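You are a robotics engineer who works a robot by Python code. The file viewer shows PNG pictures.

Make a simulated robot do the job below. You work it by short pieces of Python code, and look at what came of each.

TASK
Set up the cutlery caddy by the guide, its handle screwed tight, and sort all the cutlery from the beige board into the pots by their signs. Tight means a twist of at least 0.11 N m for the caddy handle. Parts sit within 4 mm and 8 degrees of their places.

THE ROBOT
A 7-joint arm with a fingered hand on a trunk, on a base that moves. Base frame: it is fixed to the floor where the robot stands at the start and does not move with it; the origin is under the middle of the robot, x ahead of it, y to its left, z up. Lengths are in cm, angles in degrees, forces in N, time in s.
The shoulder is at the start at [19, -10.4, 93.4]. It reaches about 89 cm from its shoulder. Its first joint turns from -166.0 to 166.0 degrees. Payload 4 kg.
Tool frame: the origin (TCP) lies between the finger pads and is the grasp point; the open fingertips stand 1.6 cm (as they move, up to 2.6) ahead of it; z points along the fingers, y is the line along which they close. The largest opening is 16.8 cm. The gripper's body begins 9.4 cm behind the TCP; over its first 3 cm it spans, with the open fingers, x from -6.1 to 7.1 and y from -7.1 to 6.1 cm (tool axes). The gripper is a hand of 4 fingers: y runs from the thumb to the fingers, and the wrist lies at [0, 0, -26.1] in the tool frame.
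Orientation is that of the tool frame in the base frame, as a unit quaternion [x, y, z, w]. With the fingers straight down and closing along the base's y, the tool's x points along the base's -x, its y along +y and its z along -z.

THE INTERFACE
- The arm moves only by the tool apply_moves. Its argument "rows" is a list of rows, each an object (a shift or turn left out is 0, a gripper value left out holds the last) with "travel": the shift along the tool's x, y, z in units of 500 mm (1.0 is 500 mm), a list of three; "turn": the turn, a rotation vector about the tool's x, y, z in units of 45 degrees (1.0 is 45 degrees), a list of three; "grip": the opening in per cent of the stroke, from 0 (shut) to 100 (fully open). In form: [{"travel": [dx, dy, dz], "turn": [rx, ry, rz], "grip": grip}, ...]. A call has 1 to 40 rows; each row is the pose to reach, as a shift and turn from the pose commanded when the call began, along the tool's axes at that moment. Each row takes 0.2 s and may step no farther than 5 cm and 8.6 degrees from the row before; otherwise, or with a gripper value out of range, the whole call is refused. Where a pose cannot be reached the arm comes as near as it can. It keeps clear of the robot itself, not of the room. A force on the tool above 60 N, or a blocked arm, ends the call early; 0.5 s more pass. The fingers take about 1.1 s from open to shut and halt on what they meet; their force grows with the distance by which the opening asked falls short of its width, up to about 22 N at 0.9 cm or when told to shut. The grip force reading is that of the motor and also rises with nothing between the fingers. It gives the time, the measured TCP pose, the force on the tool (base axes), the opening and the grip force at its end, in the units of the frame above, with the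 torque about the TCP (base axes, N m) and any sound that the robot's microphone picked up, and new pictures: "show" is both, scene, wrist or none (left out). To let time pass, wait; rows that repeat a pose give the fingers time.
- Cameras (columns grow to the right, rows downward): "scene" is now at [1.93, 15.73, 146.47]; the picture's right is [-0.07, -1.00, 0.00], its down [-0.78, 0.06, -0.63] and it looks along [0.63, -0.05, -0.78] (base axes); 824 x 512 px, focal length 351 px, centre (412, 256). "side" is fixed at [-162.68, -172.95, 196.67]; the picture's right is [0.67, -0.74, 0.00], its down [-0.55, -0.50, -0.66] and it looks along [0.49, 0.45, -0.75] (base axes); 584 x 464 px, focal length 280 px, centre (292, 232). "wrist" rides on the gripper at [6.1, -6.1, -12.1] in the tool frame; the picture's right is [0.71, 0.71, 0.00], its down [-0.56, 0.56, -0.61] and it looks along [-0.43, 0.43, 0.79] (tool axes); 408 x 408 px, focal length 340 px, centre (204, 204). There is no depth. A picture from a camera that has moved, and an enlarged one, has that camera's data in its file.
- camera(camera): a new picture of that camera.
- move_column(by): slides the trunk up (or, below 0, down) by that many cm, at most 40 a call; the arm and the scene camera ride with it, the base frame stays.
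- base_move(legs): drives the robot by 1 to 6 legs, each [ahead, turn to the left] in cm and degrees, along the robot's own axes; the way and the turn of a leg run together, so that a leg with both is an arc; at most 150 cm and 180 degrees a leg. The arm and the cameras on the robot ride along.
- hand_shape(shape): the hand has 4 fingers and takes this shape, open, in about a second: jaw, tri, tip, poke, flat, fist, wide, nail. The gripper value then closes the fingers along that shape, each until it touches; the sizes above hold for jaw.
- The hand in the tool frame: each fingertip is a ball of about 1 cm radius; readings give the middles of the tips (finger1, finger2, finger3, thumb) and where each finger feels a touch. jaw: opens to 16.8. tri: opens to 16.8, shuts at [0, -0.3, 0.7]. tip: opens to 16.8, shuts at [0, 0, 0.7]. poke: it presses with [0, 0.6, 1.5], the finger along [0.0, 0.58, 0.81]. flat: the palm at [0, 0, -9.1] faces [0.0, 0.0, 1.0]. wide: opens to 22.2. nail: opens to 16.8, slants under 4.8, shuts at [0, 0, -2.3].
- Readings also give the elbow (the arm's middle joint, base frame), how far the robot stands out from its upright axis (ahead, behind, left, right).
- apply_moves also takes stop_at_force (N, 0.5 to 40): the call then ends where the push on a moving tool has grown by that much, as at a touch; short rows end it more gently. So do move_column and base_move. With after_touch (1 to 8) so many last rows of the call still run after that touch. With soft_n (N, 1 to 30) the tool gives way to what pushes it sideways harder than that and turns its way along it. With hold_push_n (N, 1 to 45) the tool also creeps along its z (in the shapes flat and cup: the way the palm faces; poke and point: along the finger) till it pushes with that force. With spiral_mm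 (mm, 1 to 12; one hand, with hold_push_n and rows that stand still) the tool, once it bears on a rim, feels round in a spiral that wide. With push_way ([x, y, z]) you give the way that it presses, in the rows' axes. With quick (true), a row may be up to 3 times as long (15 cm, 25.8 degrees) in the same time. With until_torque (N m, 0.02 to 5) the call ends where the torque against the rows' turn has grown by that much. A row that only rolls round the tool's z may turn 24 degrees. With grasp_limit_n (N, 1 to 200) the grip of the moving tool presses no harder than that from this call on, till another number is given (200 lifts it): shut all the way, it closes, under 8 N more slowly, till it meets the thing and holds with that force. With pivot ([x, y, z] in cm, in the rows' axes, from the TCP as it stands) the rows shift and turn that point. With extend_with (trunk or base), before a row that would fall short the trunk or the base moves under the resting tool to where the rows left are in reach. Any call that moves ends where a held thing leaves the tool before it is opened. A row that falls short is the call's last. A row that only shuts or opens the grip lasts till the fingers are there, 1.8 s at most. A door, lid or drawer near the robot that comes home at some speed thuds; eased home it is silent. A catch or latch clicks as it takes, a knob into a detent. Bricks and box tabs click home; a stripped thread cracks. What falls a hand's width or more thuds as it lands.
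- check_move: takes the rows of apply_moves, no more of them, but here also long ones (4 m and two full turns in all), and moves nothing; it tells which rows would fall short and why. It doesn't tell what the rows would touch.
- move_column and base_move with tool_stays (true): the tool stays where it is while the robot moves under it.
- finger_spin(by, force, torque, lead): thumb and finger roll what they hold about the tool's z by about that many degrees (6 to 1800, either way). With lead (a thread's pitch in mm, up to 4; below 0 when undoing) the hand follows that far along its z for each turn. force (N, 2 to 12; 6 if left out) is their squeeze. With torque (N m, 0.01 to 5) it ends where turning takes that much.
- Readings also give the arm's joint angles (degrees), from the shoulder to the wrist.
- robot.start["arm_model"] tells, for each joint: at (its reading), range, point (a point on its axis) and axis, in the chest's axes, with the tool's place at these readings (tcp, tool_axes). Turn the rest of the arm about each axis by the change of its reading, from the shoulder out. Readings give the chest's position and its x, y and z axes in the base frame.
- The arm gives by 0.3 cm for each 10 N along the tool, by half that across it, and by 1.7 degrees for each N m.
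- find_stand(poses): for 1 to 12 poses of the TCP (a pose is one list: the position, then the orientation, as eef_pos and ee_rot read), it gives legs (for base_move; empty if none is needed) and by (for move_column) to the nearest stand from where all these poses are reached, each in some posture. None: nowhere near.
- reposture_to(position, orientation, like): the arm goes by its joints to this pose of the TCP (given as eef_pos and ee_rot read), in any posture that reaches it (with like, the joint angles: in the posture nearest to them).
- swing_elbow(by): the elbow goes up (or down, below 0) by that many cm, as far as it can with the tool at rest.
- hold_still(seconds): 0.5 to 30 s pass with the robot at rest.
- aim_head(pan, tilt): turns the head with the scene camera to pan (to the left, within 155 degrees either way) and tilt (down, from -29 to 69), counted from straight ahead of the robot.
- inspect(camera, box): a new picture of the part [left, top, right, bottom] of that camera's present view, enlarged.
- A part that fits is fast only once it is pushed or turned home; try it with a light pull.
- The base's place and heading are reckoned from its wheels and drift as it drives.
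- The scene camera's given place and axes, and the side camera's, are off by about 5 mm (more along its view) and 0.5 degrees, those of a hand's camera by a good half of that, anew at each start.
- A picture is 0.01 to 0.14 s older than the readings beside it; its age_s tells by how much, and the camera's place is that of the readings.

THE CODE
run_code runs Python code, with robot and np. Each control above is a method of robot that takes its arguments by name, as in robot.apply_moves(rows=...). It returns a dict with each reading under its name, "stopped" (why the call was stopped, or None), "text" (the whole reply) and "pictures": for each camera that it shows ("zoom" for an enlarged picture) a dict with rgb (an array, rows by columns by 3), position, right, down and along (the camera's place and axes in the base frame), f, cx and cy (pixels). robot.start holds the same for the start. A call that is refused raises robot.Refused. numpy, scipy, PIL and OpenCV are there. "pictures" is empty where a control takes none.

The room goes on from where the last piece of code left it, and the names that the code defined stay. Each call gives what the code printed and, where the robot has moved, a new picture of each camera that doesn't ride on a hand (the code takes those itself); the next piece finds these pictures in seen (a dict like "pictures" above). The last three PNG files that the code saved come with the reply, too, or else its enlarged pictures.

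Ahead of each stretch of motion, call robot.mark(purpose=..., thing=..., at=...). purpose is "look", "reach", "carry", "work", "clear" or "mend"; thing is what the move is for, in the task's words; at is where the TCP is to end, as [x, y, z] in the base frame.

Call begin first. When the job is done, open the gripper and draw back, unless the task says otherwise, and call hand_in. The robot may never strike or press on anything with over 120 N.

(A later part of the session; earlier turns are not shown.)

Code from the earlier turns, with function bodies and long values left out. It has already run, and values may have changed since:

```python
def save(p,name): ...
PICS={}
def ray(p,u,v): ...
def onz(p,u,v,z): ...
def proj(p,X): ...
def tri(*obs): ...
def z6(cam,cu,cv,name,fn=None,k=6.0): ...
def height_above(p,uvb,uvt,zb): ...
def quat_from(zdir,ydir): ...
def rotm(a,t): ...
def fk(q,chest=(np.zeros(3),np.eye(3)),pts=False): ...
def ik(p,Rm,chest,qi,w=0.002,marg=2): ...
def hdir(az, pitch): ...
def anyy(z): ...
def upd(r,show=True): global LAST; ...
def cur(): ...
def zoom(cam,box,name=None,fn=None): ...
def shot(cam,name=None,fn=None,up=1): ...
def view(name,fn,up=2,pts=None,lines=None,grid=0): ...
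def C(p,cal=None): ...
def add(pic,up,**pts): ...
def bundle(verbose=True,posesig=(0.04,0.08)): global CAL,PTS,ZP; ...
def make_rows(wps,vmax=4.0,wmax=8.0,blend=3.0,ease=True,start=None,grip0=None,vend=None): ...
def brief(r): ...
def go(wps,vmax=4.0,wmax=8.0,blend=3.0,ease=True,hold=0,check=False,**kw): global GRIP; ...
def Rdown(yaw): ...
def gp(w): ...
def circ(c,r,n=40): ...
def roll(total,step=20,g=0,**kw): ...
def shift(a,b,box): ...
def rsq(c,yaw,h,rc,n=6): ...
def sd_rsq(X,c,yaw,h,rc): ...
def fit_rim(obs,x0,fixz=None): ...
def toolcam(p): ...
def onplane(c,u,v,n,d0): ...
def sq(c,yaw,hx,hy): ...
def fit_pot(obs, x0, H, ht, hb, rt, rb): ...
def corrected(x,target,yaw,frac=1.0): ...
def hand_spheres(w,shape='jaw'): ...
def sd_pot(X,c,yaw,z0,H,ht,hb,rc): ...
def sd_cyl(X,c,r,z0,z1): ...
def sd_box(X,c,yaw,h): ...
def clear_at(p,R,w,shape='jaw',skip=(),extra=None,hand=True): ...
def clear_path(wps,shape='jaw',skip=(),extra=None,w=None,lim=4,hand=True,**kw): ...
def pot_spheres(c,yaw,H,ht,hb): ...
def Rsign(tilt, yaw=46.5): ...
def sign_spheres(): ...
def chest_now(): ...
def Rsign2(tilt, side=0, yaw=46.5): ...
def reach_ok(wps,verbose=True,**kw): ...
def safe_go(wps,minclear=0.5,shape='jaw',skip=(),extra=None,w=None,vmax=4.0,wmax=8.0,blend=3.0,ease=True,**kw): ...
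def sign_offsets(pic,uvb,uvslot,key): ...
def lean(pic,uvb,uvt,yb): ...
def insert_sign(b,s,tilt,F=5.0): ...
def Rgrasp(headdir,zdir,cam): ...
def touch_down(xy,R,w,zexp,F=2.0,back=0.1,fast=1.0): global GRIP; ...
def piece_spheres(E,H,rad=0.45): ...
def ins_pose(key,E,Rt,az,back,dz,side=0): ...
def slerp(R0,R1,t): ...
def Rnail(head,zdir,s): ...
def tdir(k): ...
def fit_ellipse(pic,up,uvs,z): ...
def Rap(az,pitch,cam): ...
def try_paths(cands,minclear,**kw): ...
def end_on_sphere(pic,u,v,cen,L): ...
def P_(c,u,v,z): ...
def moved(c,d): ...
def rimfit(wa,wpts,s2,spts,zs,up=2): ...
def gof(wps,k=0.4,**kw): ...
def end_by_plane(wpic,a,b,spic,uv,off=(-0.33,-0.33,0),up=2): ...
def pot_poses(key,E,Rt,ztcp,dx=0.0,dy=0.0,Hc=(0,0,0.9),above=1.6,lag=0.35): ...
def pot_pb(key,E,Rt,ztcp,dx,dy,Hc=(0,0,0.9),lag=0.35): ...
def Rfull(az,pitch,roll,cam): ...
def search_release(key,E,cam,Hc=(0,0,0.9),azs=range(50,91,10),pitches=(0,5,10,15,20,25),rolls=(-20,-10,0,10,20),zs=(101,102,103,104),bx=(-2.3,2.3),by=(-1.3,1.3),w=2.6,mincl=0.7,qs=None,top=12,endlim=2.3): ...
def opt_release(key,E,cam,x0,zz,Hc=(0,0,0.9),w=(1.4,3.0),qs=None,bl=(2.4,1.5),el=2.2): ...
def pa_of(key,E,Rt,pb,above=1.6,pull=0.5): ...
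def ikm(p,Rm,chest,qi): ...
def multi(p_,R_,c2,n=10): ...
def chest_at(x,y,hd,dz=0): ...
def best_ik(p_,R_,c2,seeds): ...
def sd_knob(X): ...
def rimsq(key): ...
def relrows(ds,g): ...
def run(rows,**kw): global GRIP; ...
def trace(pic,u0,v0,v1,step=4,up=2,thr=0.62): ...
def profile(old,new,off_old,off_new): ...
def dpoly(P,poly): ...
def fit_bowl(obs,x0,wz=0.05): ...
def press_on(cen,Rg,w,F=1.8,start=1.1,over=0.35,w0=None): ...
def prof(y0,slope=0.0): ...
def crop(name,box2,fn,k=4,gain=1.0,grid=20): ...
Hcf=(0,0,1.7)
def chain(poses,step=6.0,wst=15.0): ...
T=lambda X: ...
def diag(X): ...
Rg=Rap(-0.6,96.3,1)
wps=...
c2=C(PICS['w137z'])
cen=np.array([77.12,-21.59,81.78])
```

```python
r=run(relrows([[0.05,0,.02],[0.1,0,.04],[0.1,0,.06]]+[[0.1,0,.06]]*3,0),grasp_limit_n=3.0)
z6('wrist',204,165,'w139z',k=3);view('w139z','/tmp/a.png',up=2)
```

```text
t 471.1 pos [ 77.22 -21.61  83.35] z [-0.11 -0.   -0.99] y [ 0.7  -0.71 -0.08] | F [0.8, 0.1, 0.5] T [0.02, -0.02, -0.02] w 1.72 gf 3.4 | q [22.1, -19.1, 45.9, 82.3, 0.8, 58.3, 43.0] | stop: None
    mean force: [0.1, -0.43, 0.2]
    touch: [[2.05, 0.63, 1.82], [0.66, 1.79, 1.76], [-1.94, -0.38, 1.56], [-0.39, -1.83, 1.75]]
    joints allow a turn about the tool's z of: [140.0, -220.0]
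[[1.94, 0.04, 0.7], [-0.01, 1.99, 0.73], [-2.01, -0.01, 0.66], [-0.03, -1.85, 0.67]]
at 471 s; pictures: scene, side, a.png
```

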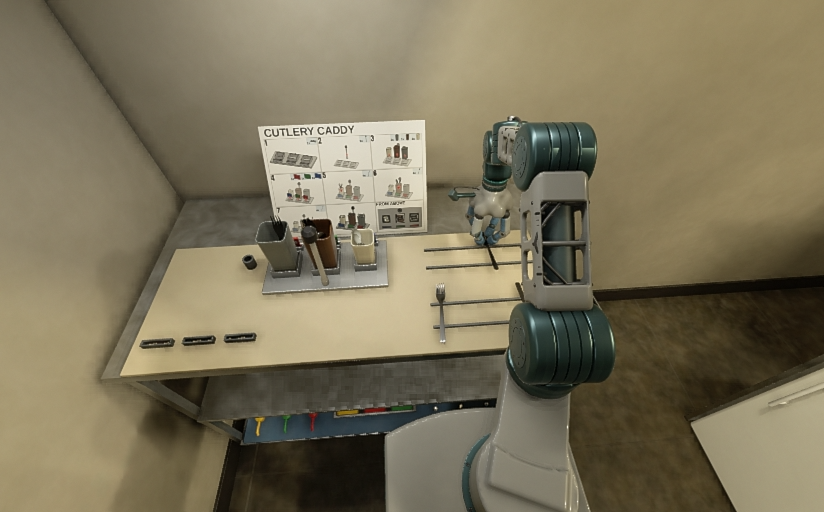

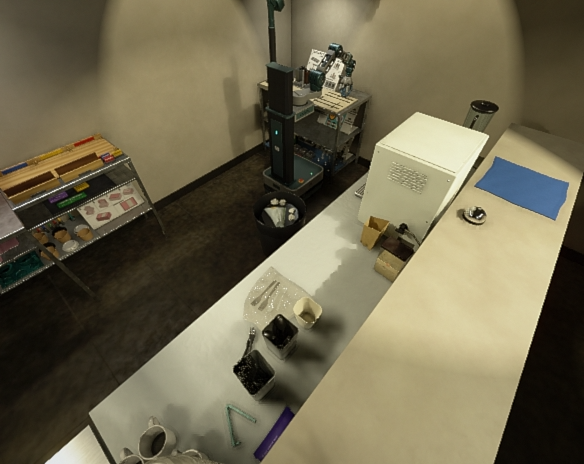

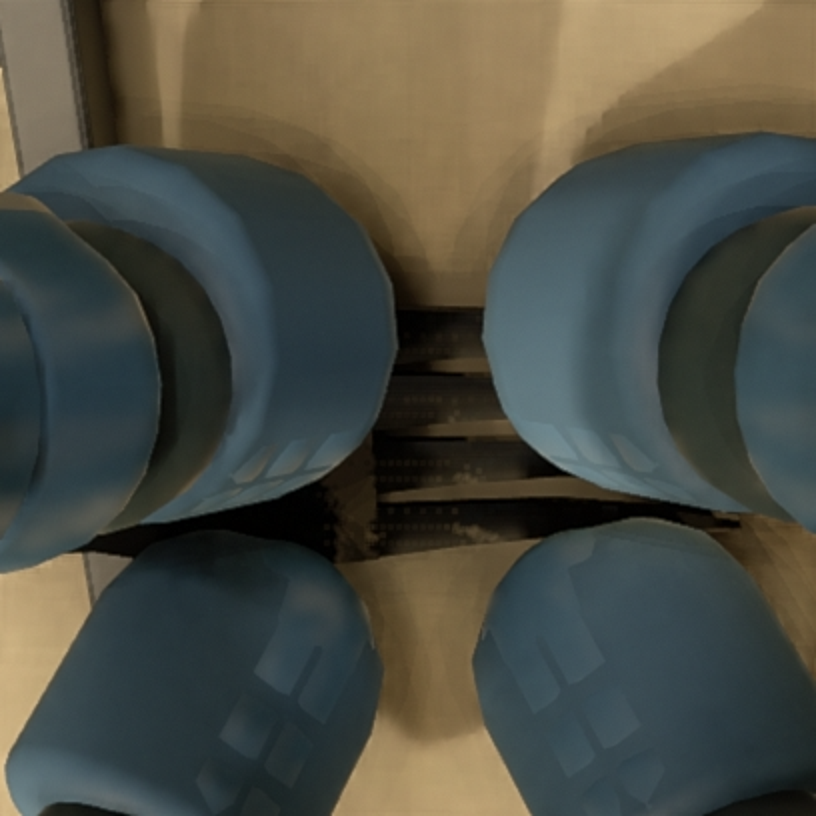

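```python
robot.mark(purpose='carry',thing='fork',at=[69.4,31.6,101.2])
r=run(relrows([[0,0,0.0],[0,0,0.1],[0,0,0.3],[0,0,0.6],[0,0,1.1],[0,0,1.7]],0),grasp_limit_n=5)
z6('scene',480,255,'s140z',k=6);view('s140z','/tmp/c.png',up=2)
```

```text
t 472.7 pos [ 77.26 -21.58  85.14] z [-0.11 -0.01 -0.99] y [ 0.7  -0.71 -0.08] | F [-0.2, -0.4, 0.8] T [0.02, 0.01, 0.01] w 1.9 gf 4.6 | q [22.0, -18.9, 43.8, 82.1, 0.8, 60.5, 42.9] | stop: None
    touch: [[1.92, 0.57, 1.73], [0.65, 1.88, 1.82], [-2.05, -0.36, 1.61], [-0.54, -1.78, 1.53]]
    joints allow a turn about the tool's z of: [140.0, -220.0]
[[1.94, 0.04, 0.7], [-0.01, 1.99, 0.73], [-2.02, 0.02, 0.55], [0.12, -1.78, 0.59]]
at 473 s; pictures: scene, side, c.png
```

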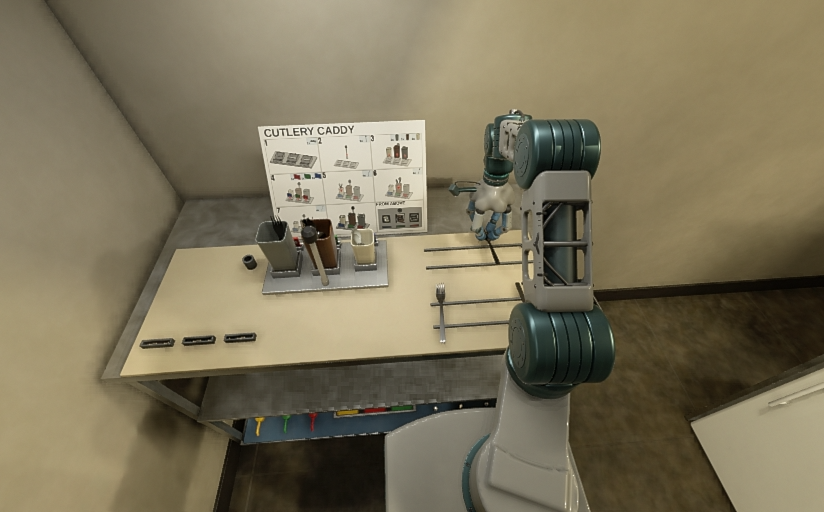

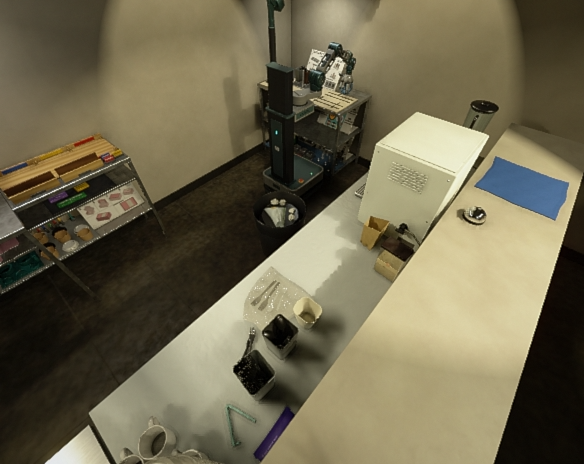

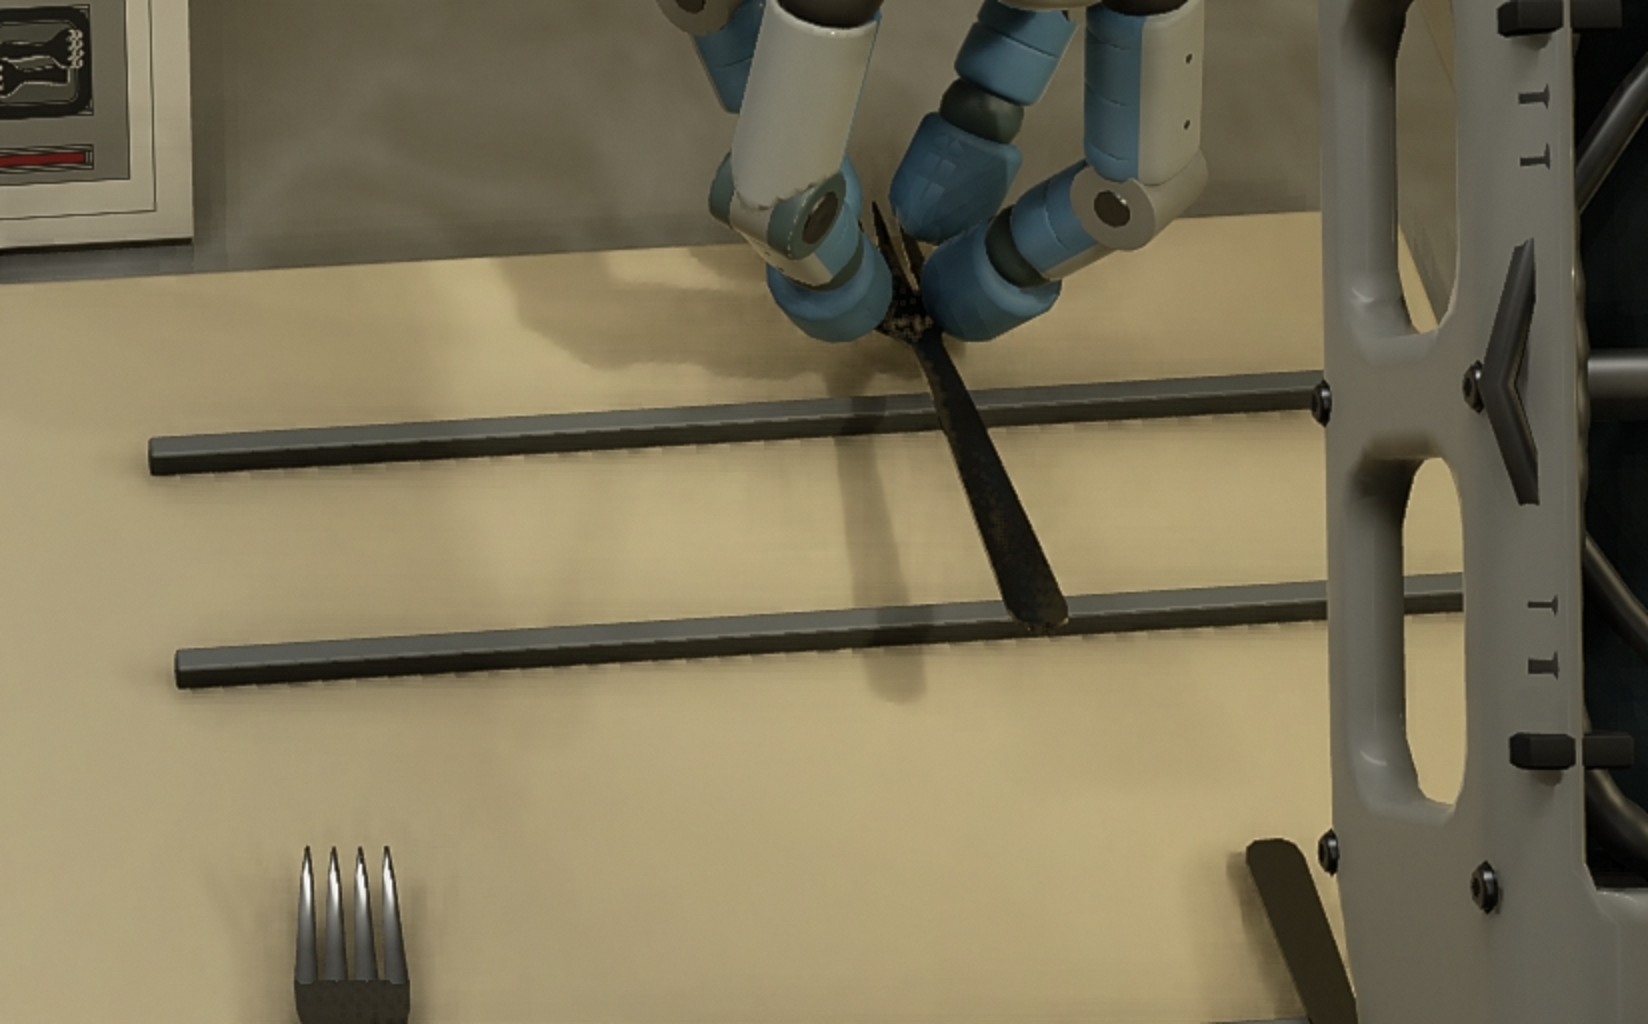

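```python
cz=C(PICS['s137z'])
for uv in((376,278),(418,393),(455,570)):
    o,d=ray(cz,uv[0]/2,uv[1]/2);print([(o+d*(x-o[0])/d[0]).round(1).tolist() for x in(71,72,72.5)])
p,R=cur();root=np.array([-0.2,-0.2,1.75])
sol,D=end_on_sphere('s140z',1043/2,629/2,p+R.apply(root),12.85);E=R.inv().apply(sol[0]-p);print(E.round(2))
Rt=Rap(15,6,1)
pa,pb=pot_poses('L',E,Rt,101.2,dx=-0.4,dy=0.8,Hc=Hcf,above=3.0)
print({k:round(v,1) for k,v in clear_at(pb,Rt,2.0).items() if v<3})
ex=piece_spheres(E,np.array(Hcf,float));g=0
wps=[(p+[-0.3,0.3,3],R,g,1.5),(np.array([74,-8,99.]),Rap(10,70,1),g,3.0),(np.array([74,9,111.5]),Rap(20,33,1),g,3.0),(np.array([73,23,114.5]),Rap(18,12,1),g,2.6),(pa+[0.2,-1,1],Rt,g,2.2),(pa,Rt,g,1.0)]
ok=reach_ok(wps+[(pb,Rt,0,3)],wmax=6.5);cl=clear_path(wps,extra=ex,w=1.8,wmax=6.5);print(ok,cl)
if ok and cl>0.5:
    r=go(wps,wmax=6.5)
    z6('scene',275,205,'s141z',k=4);p,R=cur()
    view('s141z','/tmp/a.png',up=2,pts=[p+R.apply(E),p+R.apply(Hcf)])
```

```text
[[71.0, 29.0, 99.2], [72.0, 29.5, 98.3], [72.5, 29.7, 97.8]]
[[71.0, 29.1, 96.2], [72.0, 29.6, 95.2], [72.5, 29.9, 94.7]]
[[71.0, 29.9, 91.1], [72.0, 30.4, 90.0], [72.5, 30.6, 89.5]]
[-9.47 -8.9  -0.12]
tilt 14.1 end at release [-1.5  0.3 88.3] pa [ 70.4  32.3 111.7] pb [ 69.3  31.8 101.2]
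{'knob': 2.4, 'brown': 2.5, 'grey': 1.0, 'spoons': 2.9, 'forks': 0.0}
27 rows; clearances: {'table': (1.6, 0), 'guide': (2.6, 0), 'grey': (2.9, 26), 'spoons': (3.0, 22), 'forks': (1.0, 26)}
True 1.0
t 478.5 pos [ 70.52  32.24 111.49] z [ 0.96  0.26 -0.1 ] y [ 0.25 -0.66  0.7 ] | F [0.2, -0.4, 0.3] T [-0.01, -0.01, -0.02] w 1.95 gf 4.9 | q [-33.9, -43.3, 25.1, 116.4, 68.1, -16.6, 91.8] | stop: None
    touch: [[1.88, 0.56, 1.71], [0.48, 1.87, 1.75], [-2.05, -0.37, 1.64], [-0.38, -1.82, 1.6]]
    joints allow a turn about the tool's z of: [80.0, -260.0]
at 479 s; pictures: scene, side, a.png
```

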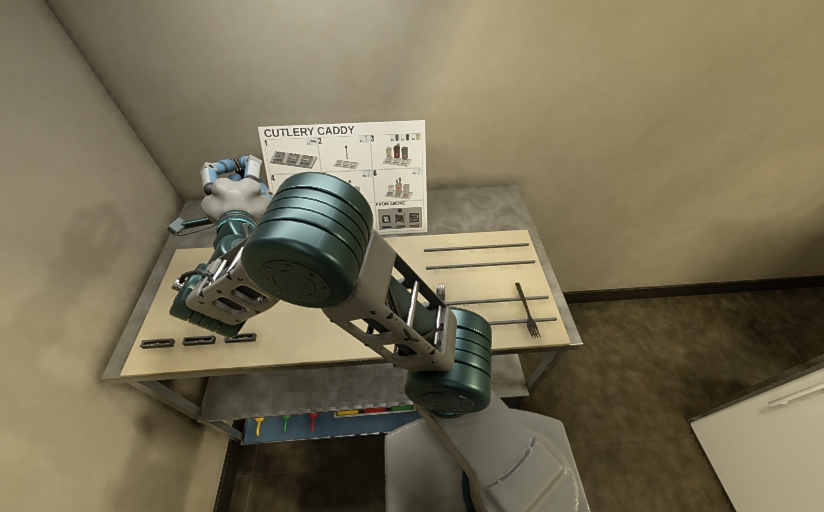

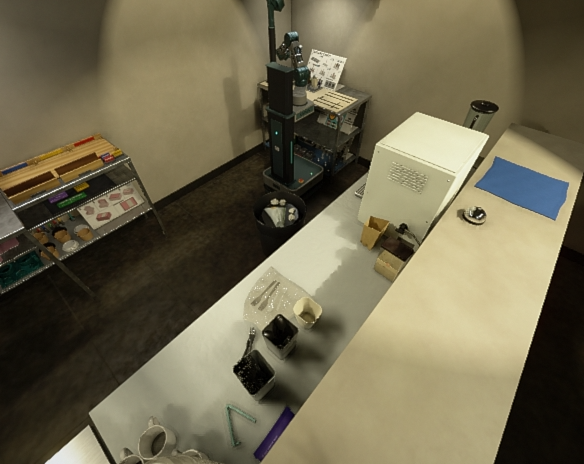

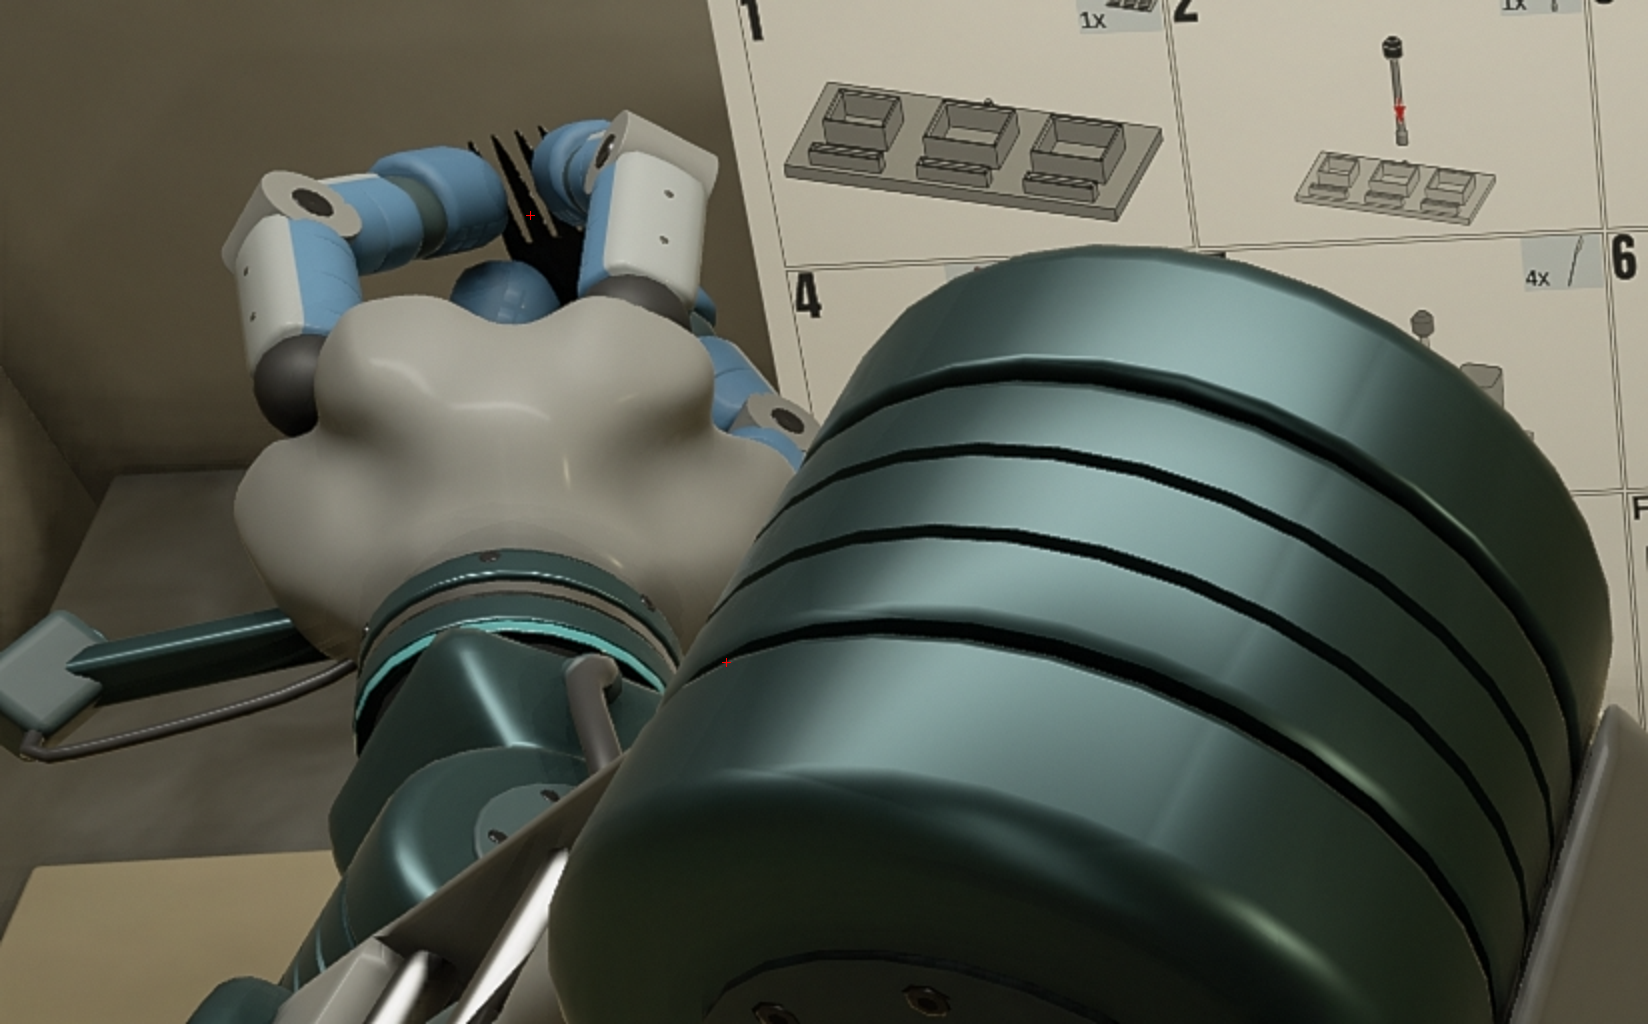

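```python
wps=[(pb,Rt,0,1.2)]
if reach_ok(wps):
    r=go(wps,stop_at_force=2.5)
    if r['stopped'] is None:
        z6('side',300,88,'sd142',k=6);view('sd142','/tmp/b.png',up=2)
        robot.mark(purpose='clear',thing='fork',at=(pb+[-0.5,0,0.7]).tolist())
        r=run(relrows([[0,0,0.1],[-0.15,-0.02,0.3],[-0.35,-0.05,0.5],[-0.5,-0.08,0.7]],gp(3.9)))
shot('wrist','w142','/tmp/c.png',up=2)
```

```text
t 483.2 pos [ 69.11  31.85 101.37] z [ 0.96  0.26 -0.11] y [ 0.26 -0.67  0.7 ] | F [0.0, -0.1, 0.7] T [0.01, 0.0, -0.02] w 1.95 gf 5.1 | q [-35.1, -44.5, 43.7, 119.1, 76.3, -20.7, 114.0] | stop: None
    touch: [[1.88, 0.52, 1.65], [0.55, 1.97, 1.85], [-2.03, -0.38, 1.62], [-0.41, -1.76, 1.59]]
    joints allow a turn about the tool's z of: [60.0, -280.0]
t 485.1 pos [ 68.61  31.67 102.02] z [ 0.96  0.26 -0.11] y [ 0.26 -0.67  0.7 ] | F [-0.7, 0.0, 0.3] T [0.01, 0.0, 0.03] w 3.93 gf 0.0 | q [-35.3, -45.1, 42.0, 120.2, 76.5, -19.9, 113.7] | stop: None
    joints allow a turn about the tool's z of: [60.0, -280.0]
[[2.81, 0.07, 0.67], [0.06, 2.8, 0.68], [-2.86, -0.02, 0.73], [0.02, -2.84, 0.69]]
at 485 s; pictures: scene, side, b.png, c.png
```

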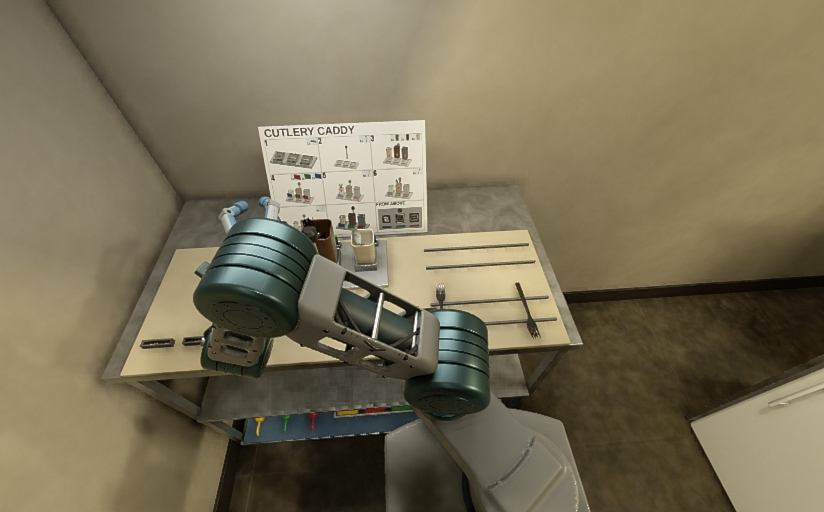

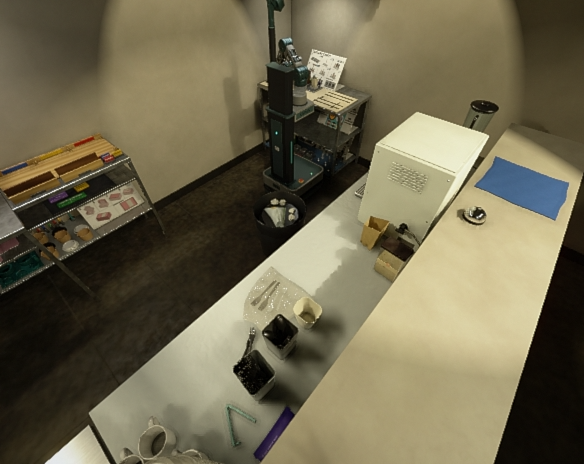

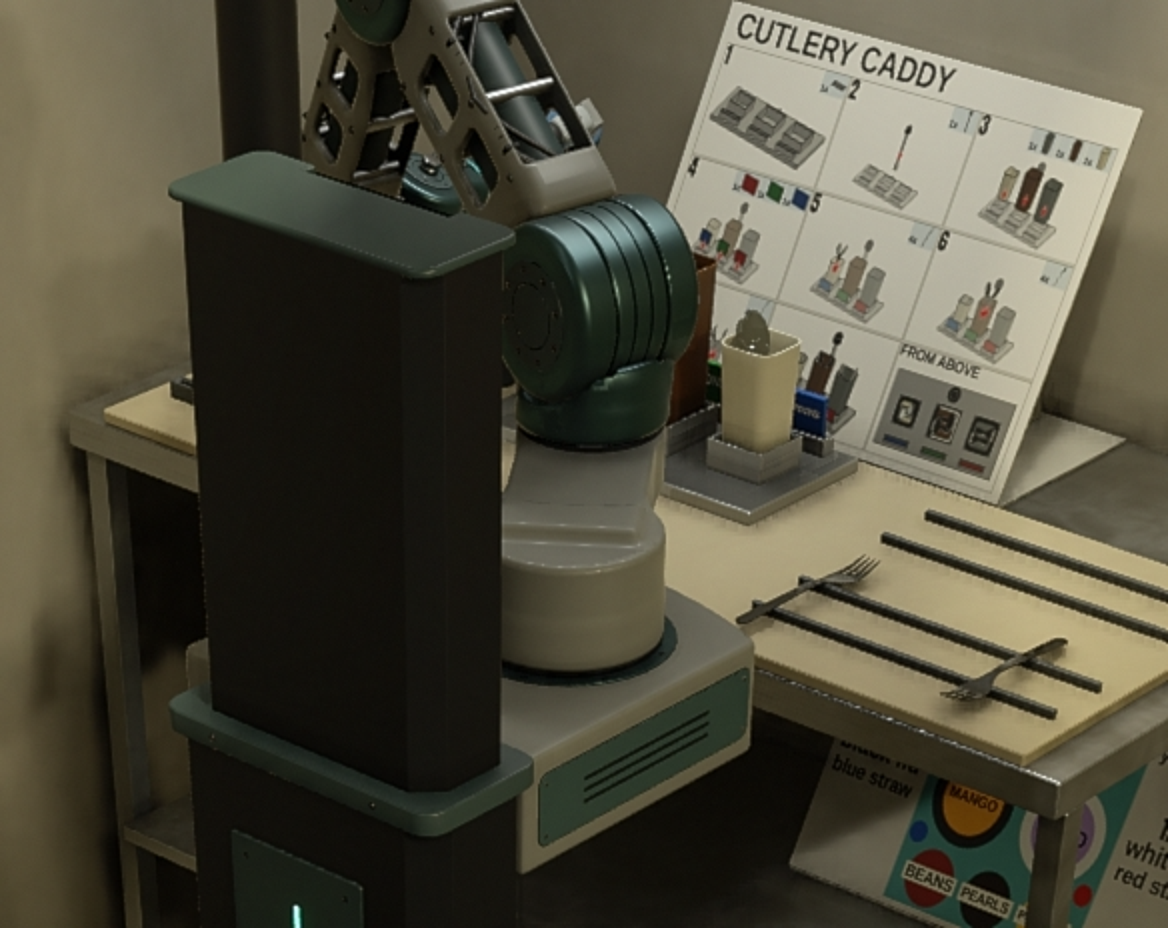

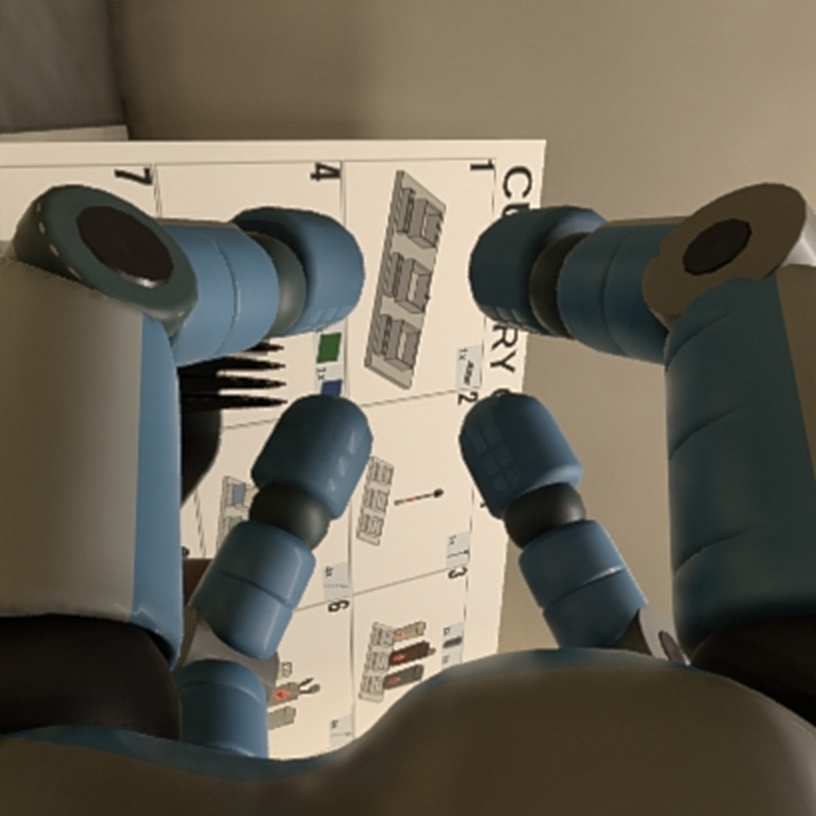

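```python
c3=C(PICS['s137n'])
rA=(P_(c3,236,324,81.98)+P_(c3,348,323,81.98))/2;tA=(P_(c3,248,187,82.7)+P_(c3,327,187,82.7))/2;eA=P_(c3,319,902,82.3)
azA=np.degrees(np.arctan2(*(rA-eA)[[1,0]]));print(rA.round(2),tA.round(2),eA.round(2),azA,np.linalg.norm(rA-eA),'rail edge',P_(c3,260,424,81.95).round(2),P_(c3,340,420,81.95).round(2))
p,R=cur()
Rg=Rap(azA,95.3,1);zd=Rg.apply([0,0,1]);cen=np.r_[(rA+0.7*hdir(azA,0))[:2]+[0.03,-0.04],81.76];pg=cen-1.55*zd;ph=pg-2.6*zd
wps=[(p+[-0.8,0.2,3.5],Rap(15,9,1),gp(3.5),2.0),(np.array([68,27,109.]),Rap(17,22,1),gp(2.85)),(np.array([66,10,107.]),Rap(12,55,1),gp(2.85)),(ph+[0,2,7],Rap(azA+2,90,1),gp(2.85)),(ph,Rg,gp(2.85),2.0)]
robot.mark(purpose='reach',thing='fork',at=pg.tolist())
r=safe_go(wps,minclear=0.0)
z6('wrist',204,150,'w143z',k=3);view('w143z','/tmp/a.png',up=2)
z6('scene',312,235,'s143z',k=6);view('s143z','/tmp/b.png',up=2)
print(ph)
```

```text
[59.69 -7.77 81.98] [62.52 -7.92 82.7 ] [47.04 -6.98 82.3 ] -3.5802939559805056 12.67187604858228 rail edge [57.39 -6.91 81.95] [57.41 -8.51 81.95]
18 rows; clearances: {'table': (2.8, 17), 'rod': (3.7, 0), 'knob': (2.0, 3), 'brown': (2.9, 0), 'grey': (2.0, 0), 'spoons': (3.0, 0), 'forks': (0.7, 0)}
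t 489.1 pos [60.73 -7.99 86.06] z [-0.09  0.   -1.  ] y [ 0.66 -0.75 -0.07] | F [-0.7, 0.2, -0.3] T [0.02, -0.04, 0.03] w 2.77 gf 0.0 | q [12.4, -28.7, 14.3, 129.6, -2.4, 41.1, 67.6] | stop: None
    joints allow a turn about the tool's z of: [120.0, -250.0]
[60.8  -7.88 85.89]
at 489 s; pictures: scene, side, a.png, b.png
```

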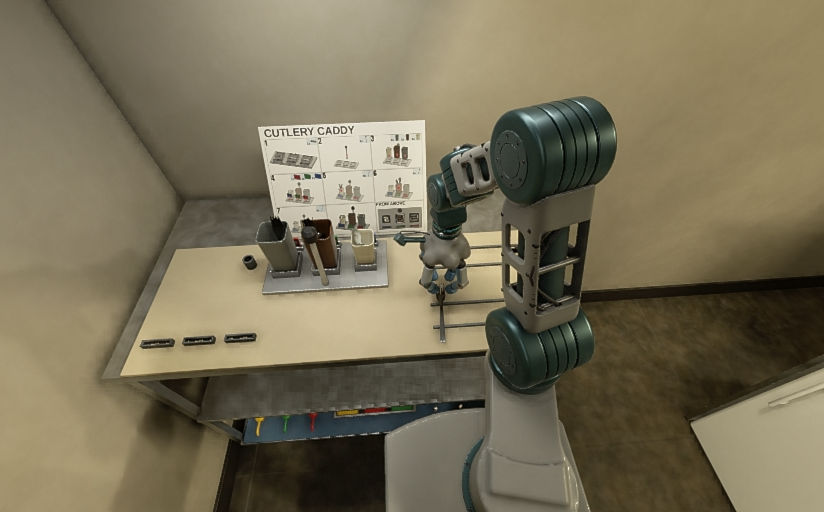

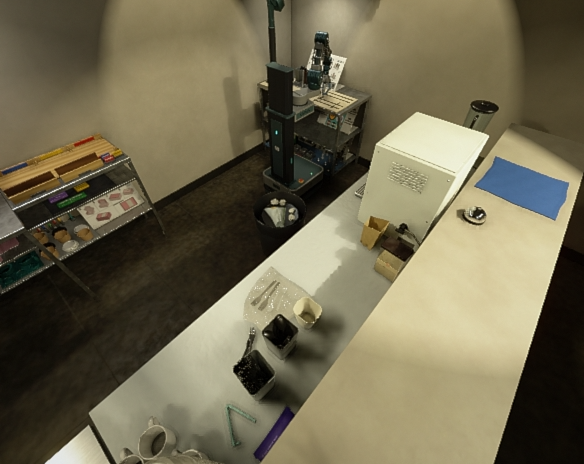

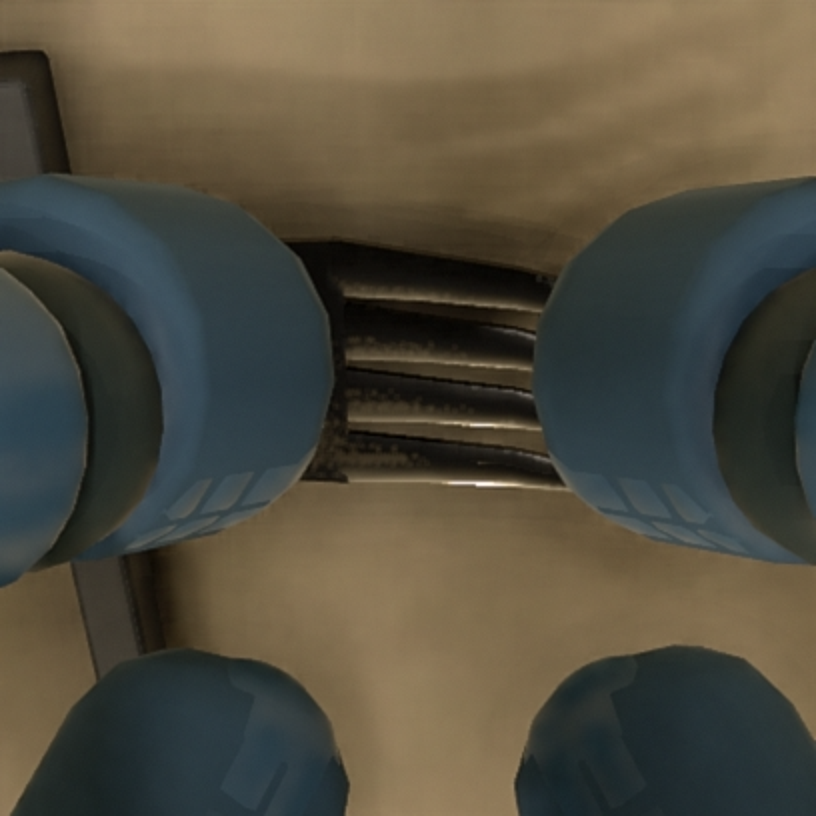

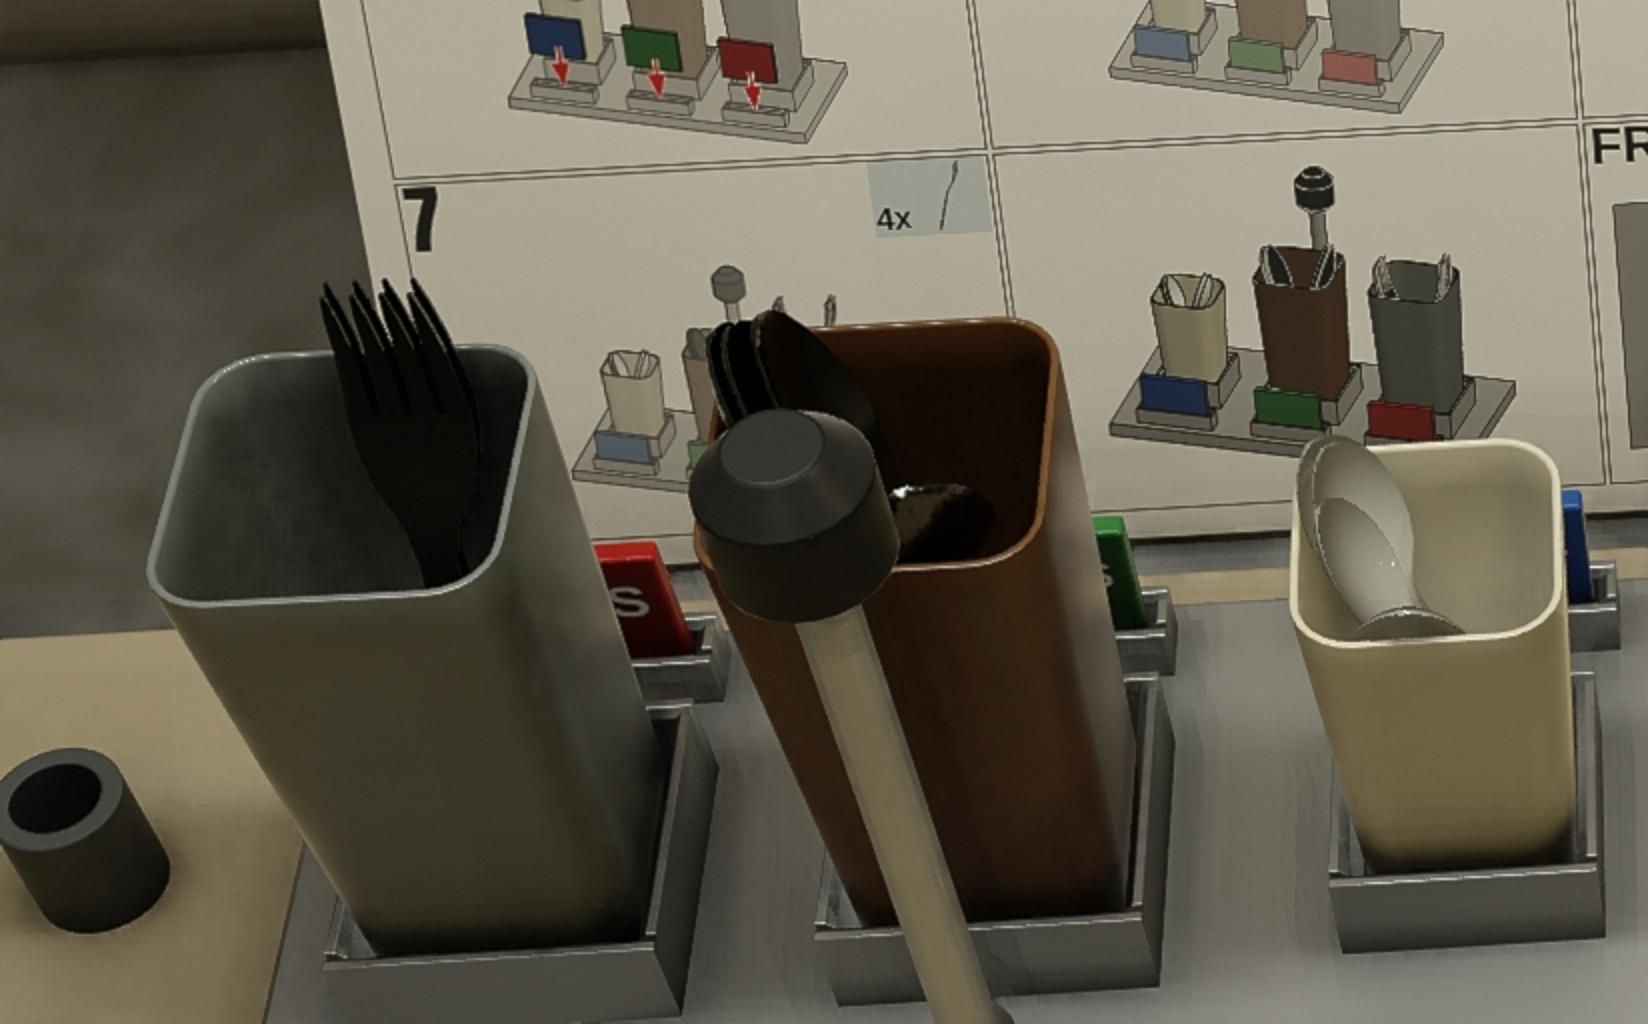

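```python
c2=C(PICS['w143z'])
print(tri((c2,341/2,241/2),(c3,236/2,324/2)),tri((c2,348/2,482/2),(c3,348/2,323/2)))
print(P_(c2,341,241,81.9).round(2),P_(c2,348,482,81.98).round(2),'rail',P_(c2,34,130,81.95).round(2),P_(c2,130,610,81.95).round(2),'rail end',P_(c2,22,83,81.95).round(2),P_(c3,176,429,81.95).round(2))
```

```text
(array([59.82, -6.7 , 81.87]), [0.05, 0.05]) (array([59.69, -8.97, 81.99]), [0.08, 0.08])
[59.84 -6.73 81.9 ] [59.72 -9.06 81.98] rail [57.35 -5.67 81.95] [ 57.45 -10.51  81.95] rail end [57.32 -5.28 81.95] [57.36 -5.23 81.95]
at 489 s; pictures: none, as the robot has not moved
```

```python
cen=np.array([60.45,-7.91,81.76])
r=press_on(cen,Rg,2.85,start=1.3,over=0.35)
z6('wrist',204,165,'w144z',k=3);view('w144z','/tmp/a.png',up=2)
z6('scene',445,305,'s144z',k=6);view('s144z','/tmp/c.png',up=2)
```

```text
t 492.4 pos [60.53 -7.67 83.1 ] z [-0.09  0.   -1.  ] y [ 0.65 -0.75 -0.06] | F [-0.5, 0.3, 0.9] T [0.01, -0.01, 0.01] w 2.77 gf 0.1 | q [11.9, -28.4, 19.2, 130.7, -2.2, 35.0, 67.9] | stop: stopped in row 12: the force on the tool changed by as much as was asked; the commanded pose now lies on the row's line, as far along as the tool got
    touch: [[2.41, 0.56, 1.68], -, -, -]
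    joints allow a turn about the tool's z of: [120.0, -250.0]
    stopped in row 12: the force on the tool changed by as much as was asked; the commanded pose now lies on the row's line, as far along as the tool got
[[2.36, -0.02, 0.68], [0.03, 2.41, 0.64], [-2.42, 0.03, 0.74], [-0.06, -2.37, 0.69]] planned [60.59 -7.92 83.3 ]
at 492 s; pictures: scene, side, a.png, c.png
```

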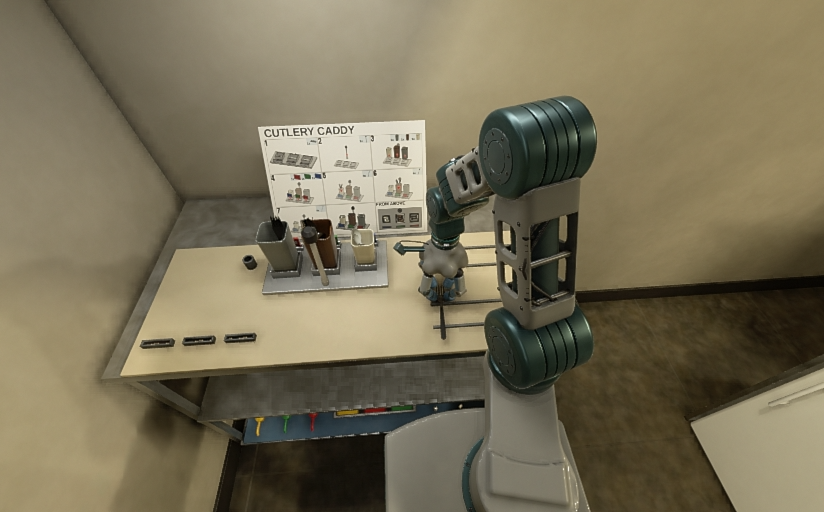

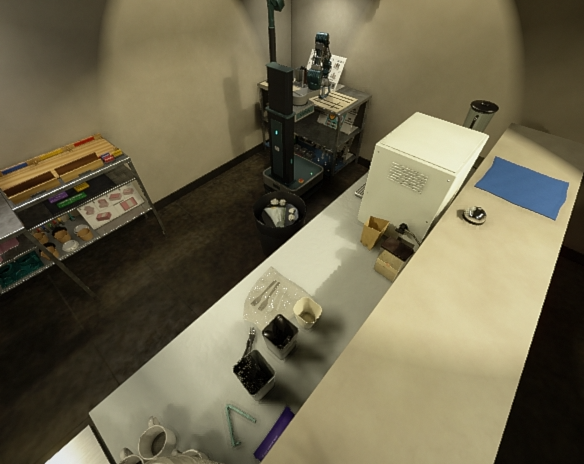

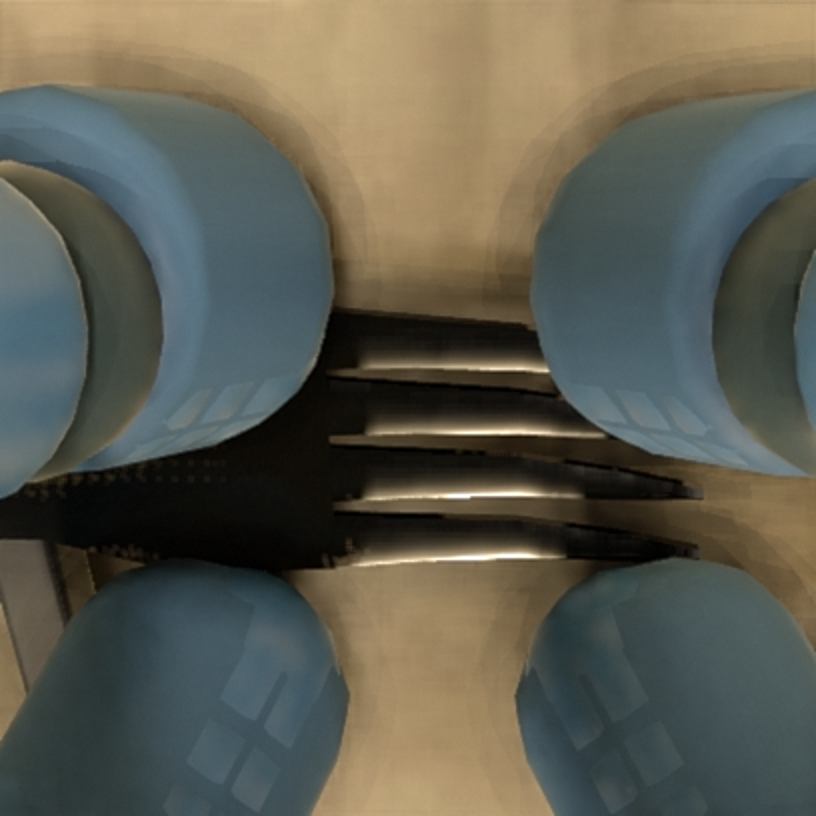

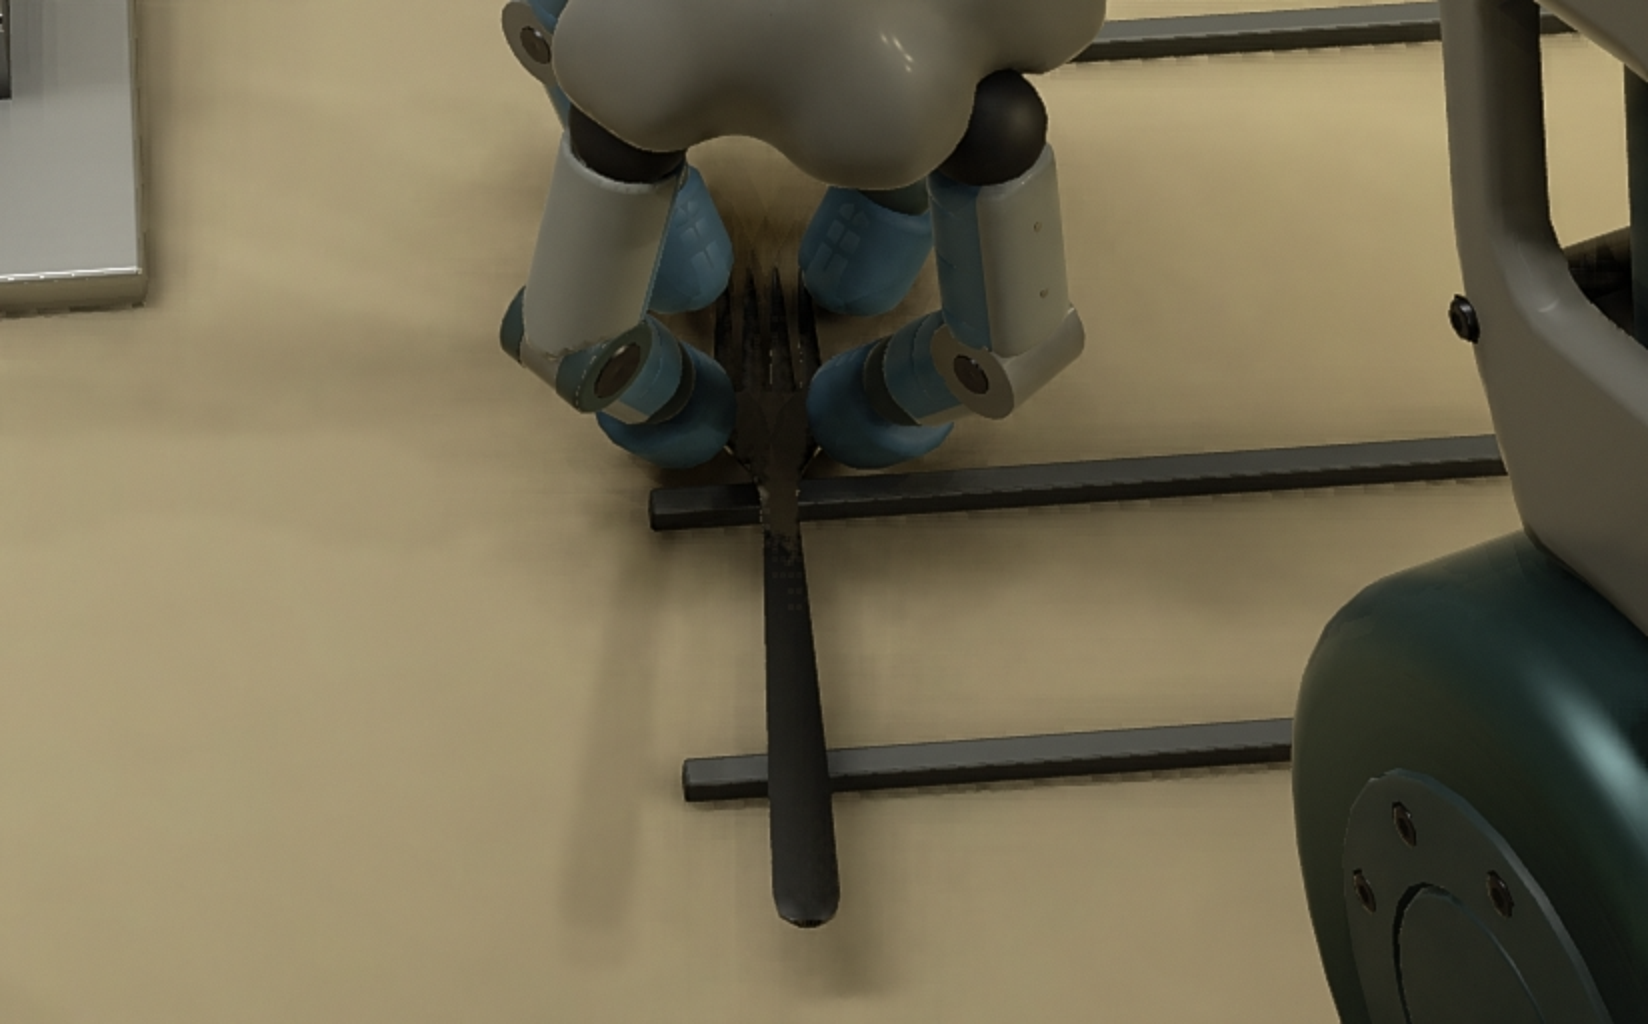

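```python
r=run(relrows([[0,0,.03],[0,0,.05],[0,0,.07]]+[[0,0,.07]]*3,0),grasp_limit_n=3.0)
z6('wrist',204,165,'w145z',k=3);view('w145z','/tmp/a.png',up=2)
```

```text
t 494.2 pos [60.54 -7.83 83.24] z [-0.09  0.   -1.  ] y [ 0.65 -0.75 -0.06] | F [0.6, 0.3, 1.4] T [-0.01, 0.02, -0.03] w 1.79 gf 3.2 | q [11.9, -28.3, 19.1, 130.6, -2.2, 35.2, 67.9] | stop: None
    mean force: [0.68, 0.14, 1.2]
    touch: [[1.79, 0.54, 1.6], [0.39, 1.82, 1.52], [-2.03, -0.44, 1.83], [-0.43, -1.92, 1.82]]
    joints allow a turn about the tool's z of: [120.0, -250.0]
[[1.84, 0.01, 0.64], [0.0, 1.8, 0.56], [-2.02, 0.04, 0.74], [-0.02, -1.76, 0.62]]
at 494 s; pictures: scene, side, a.png
```

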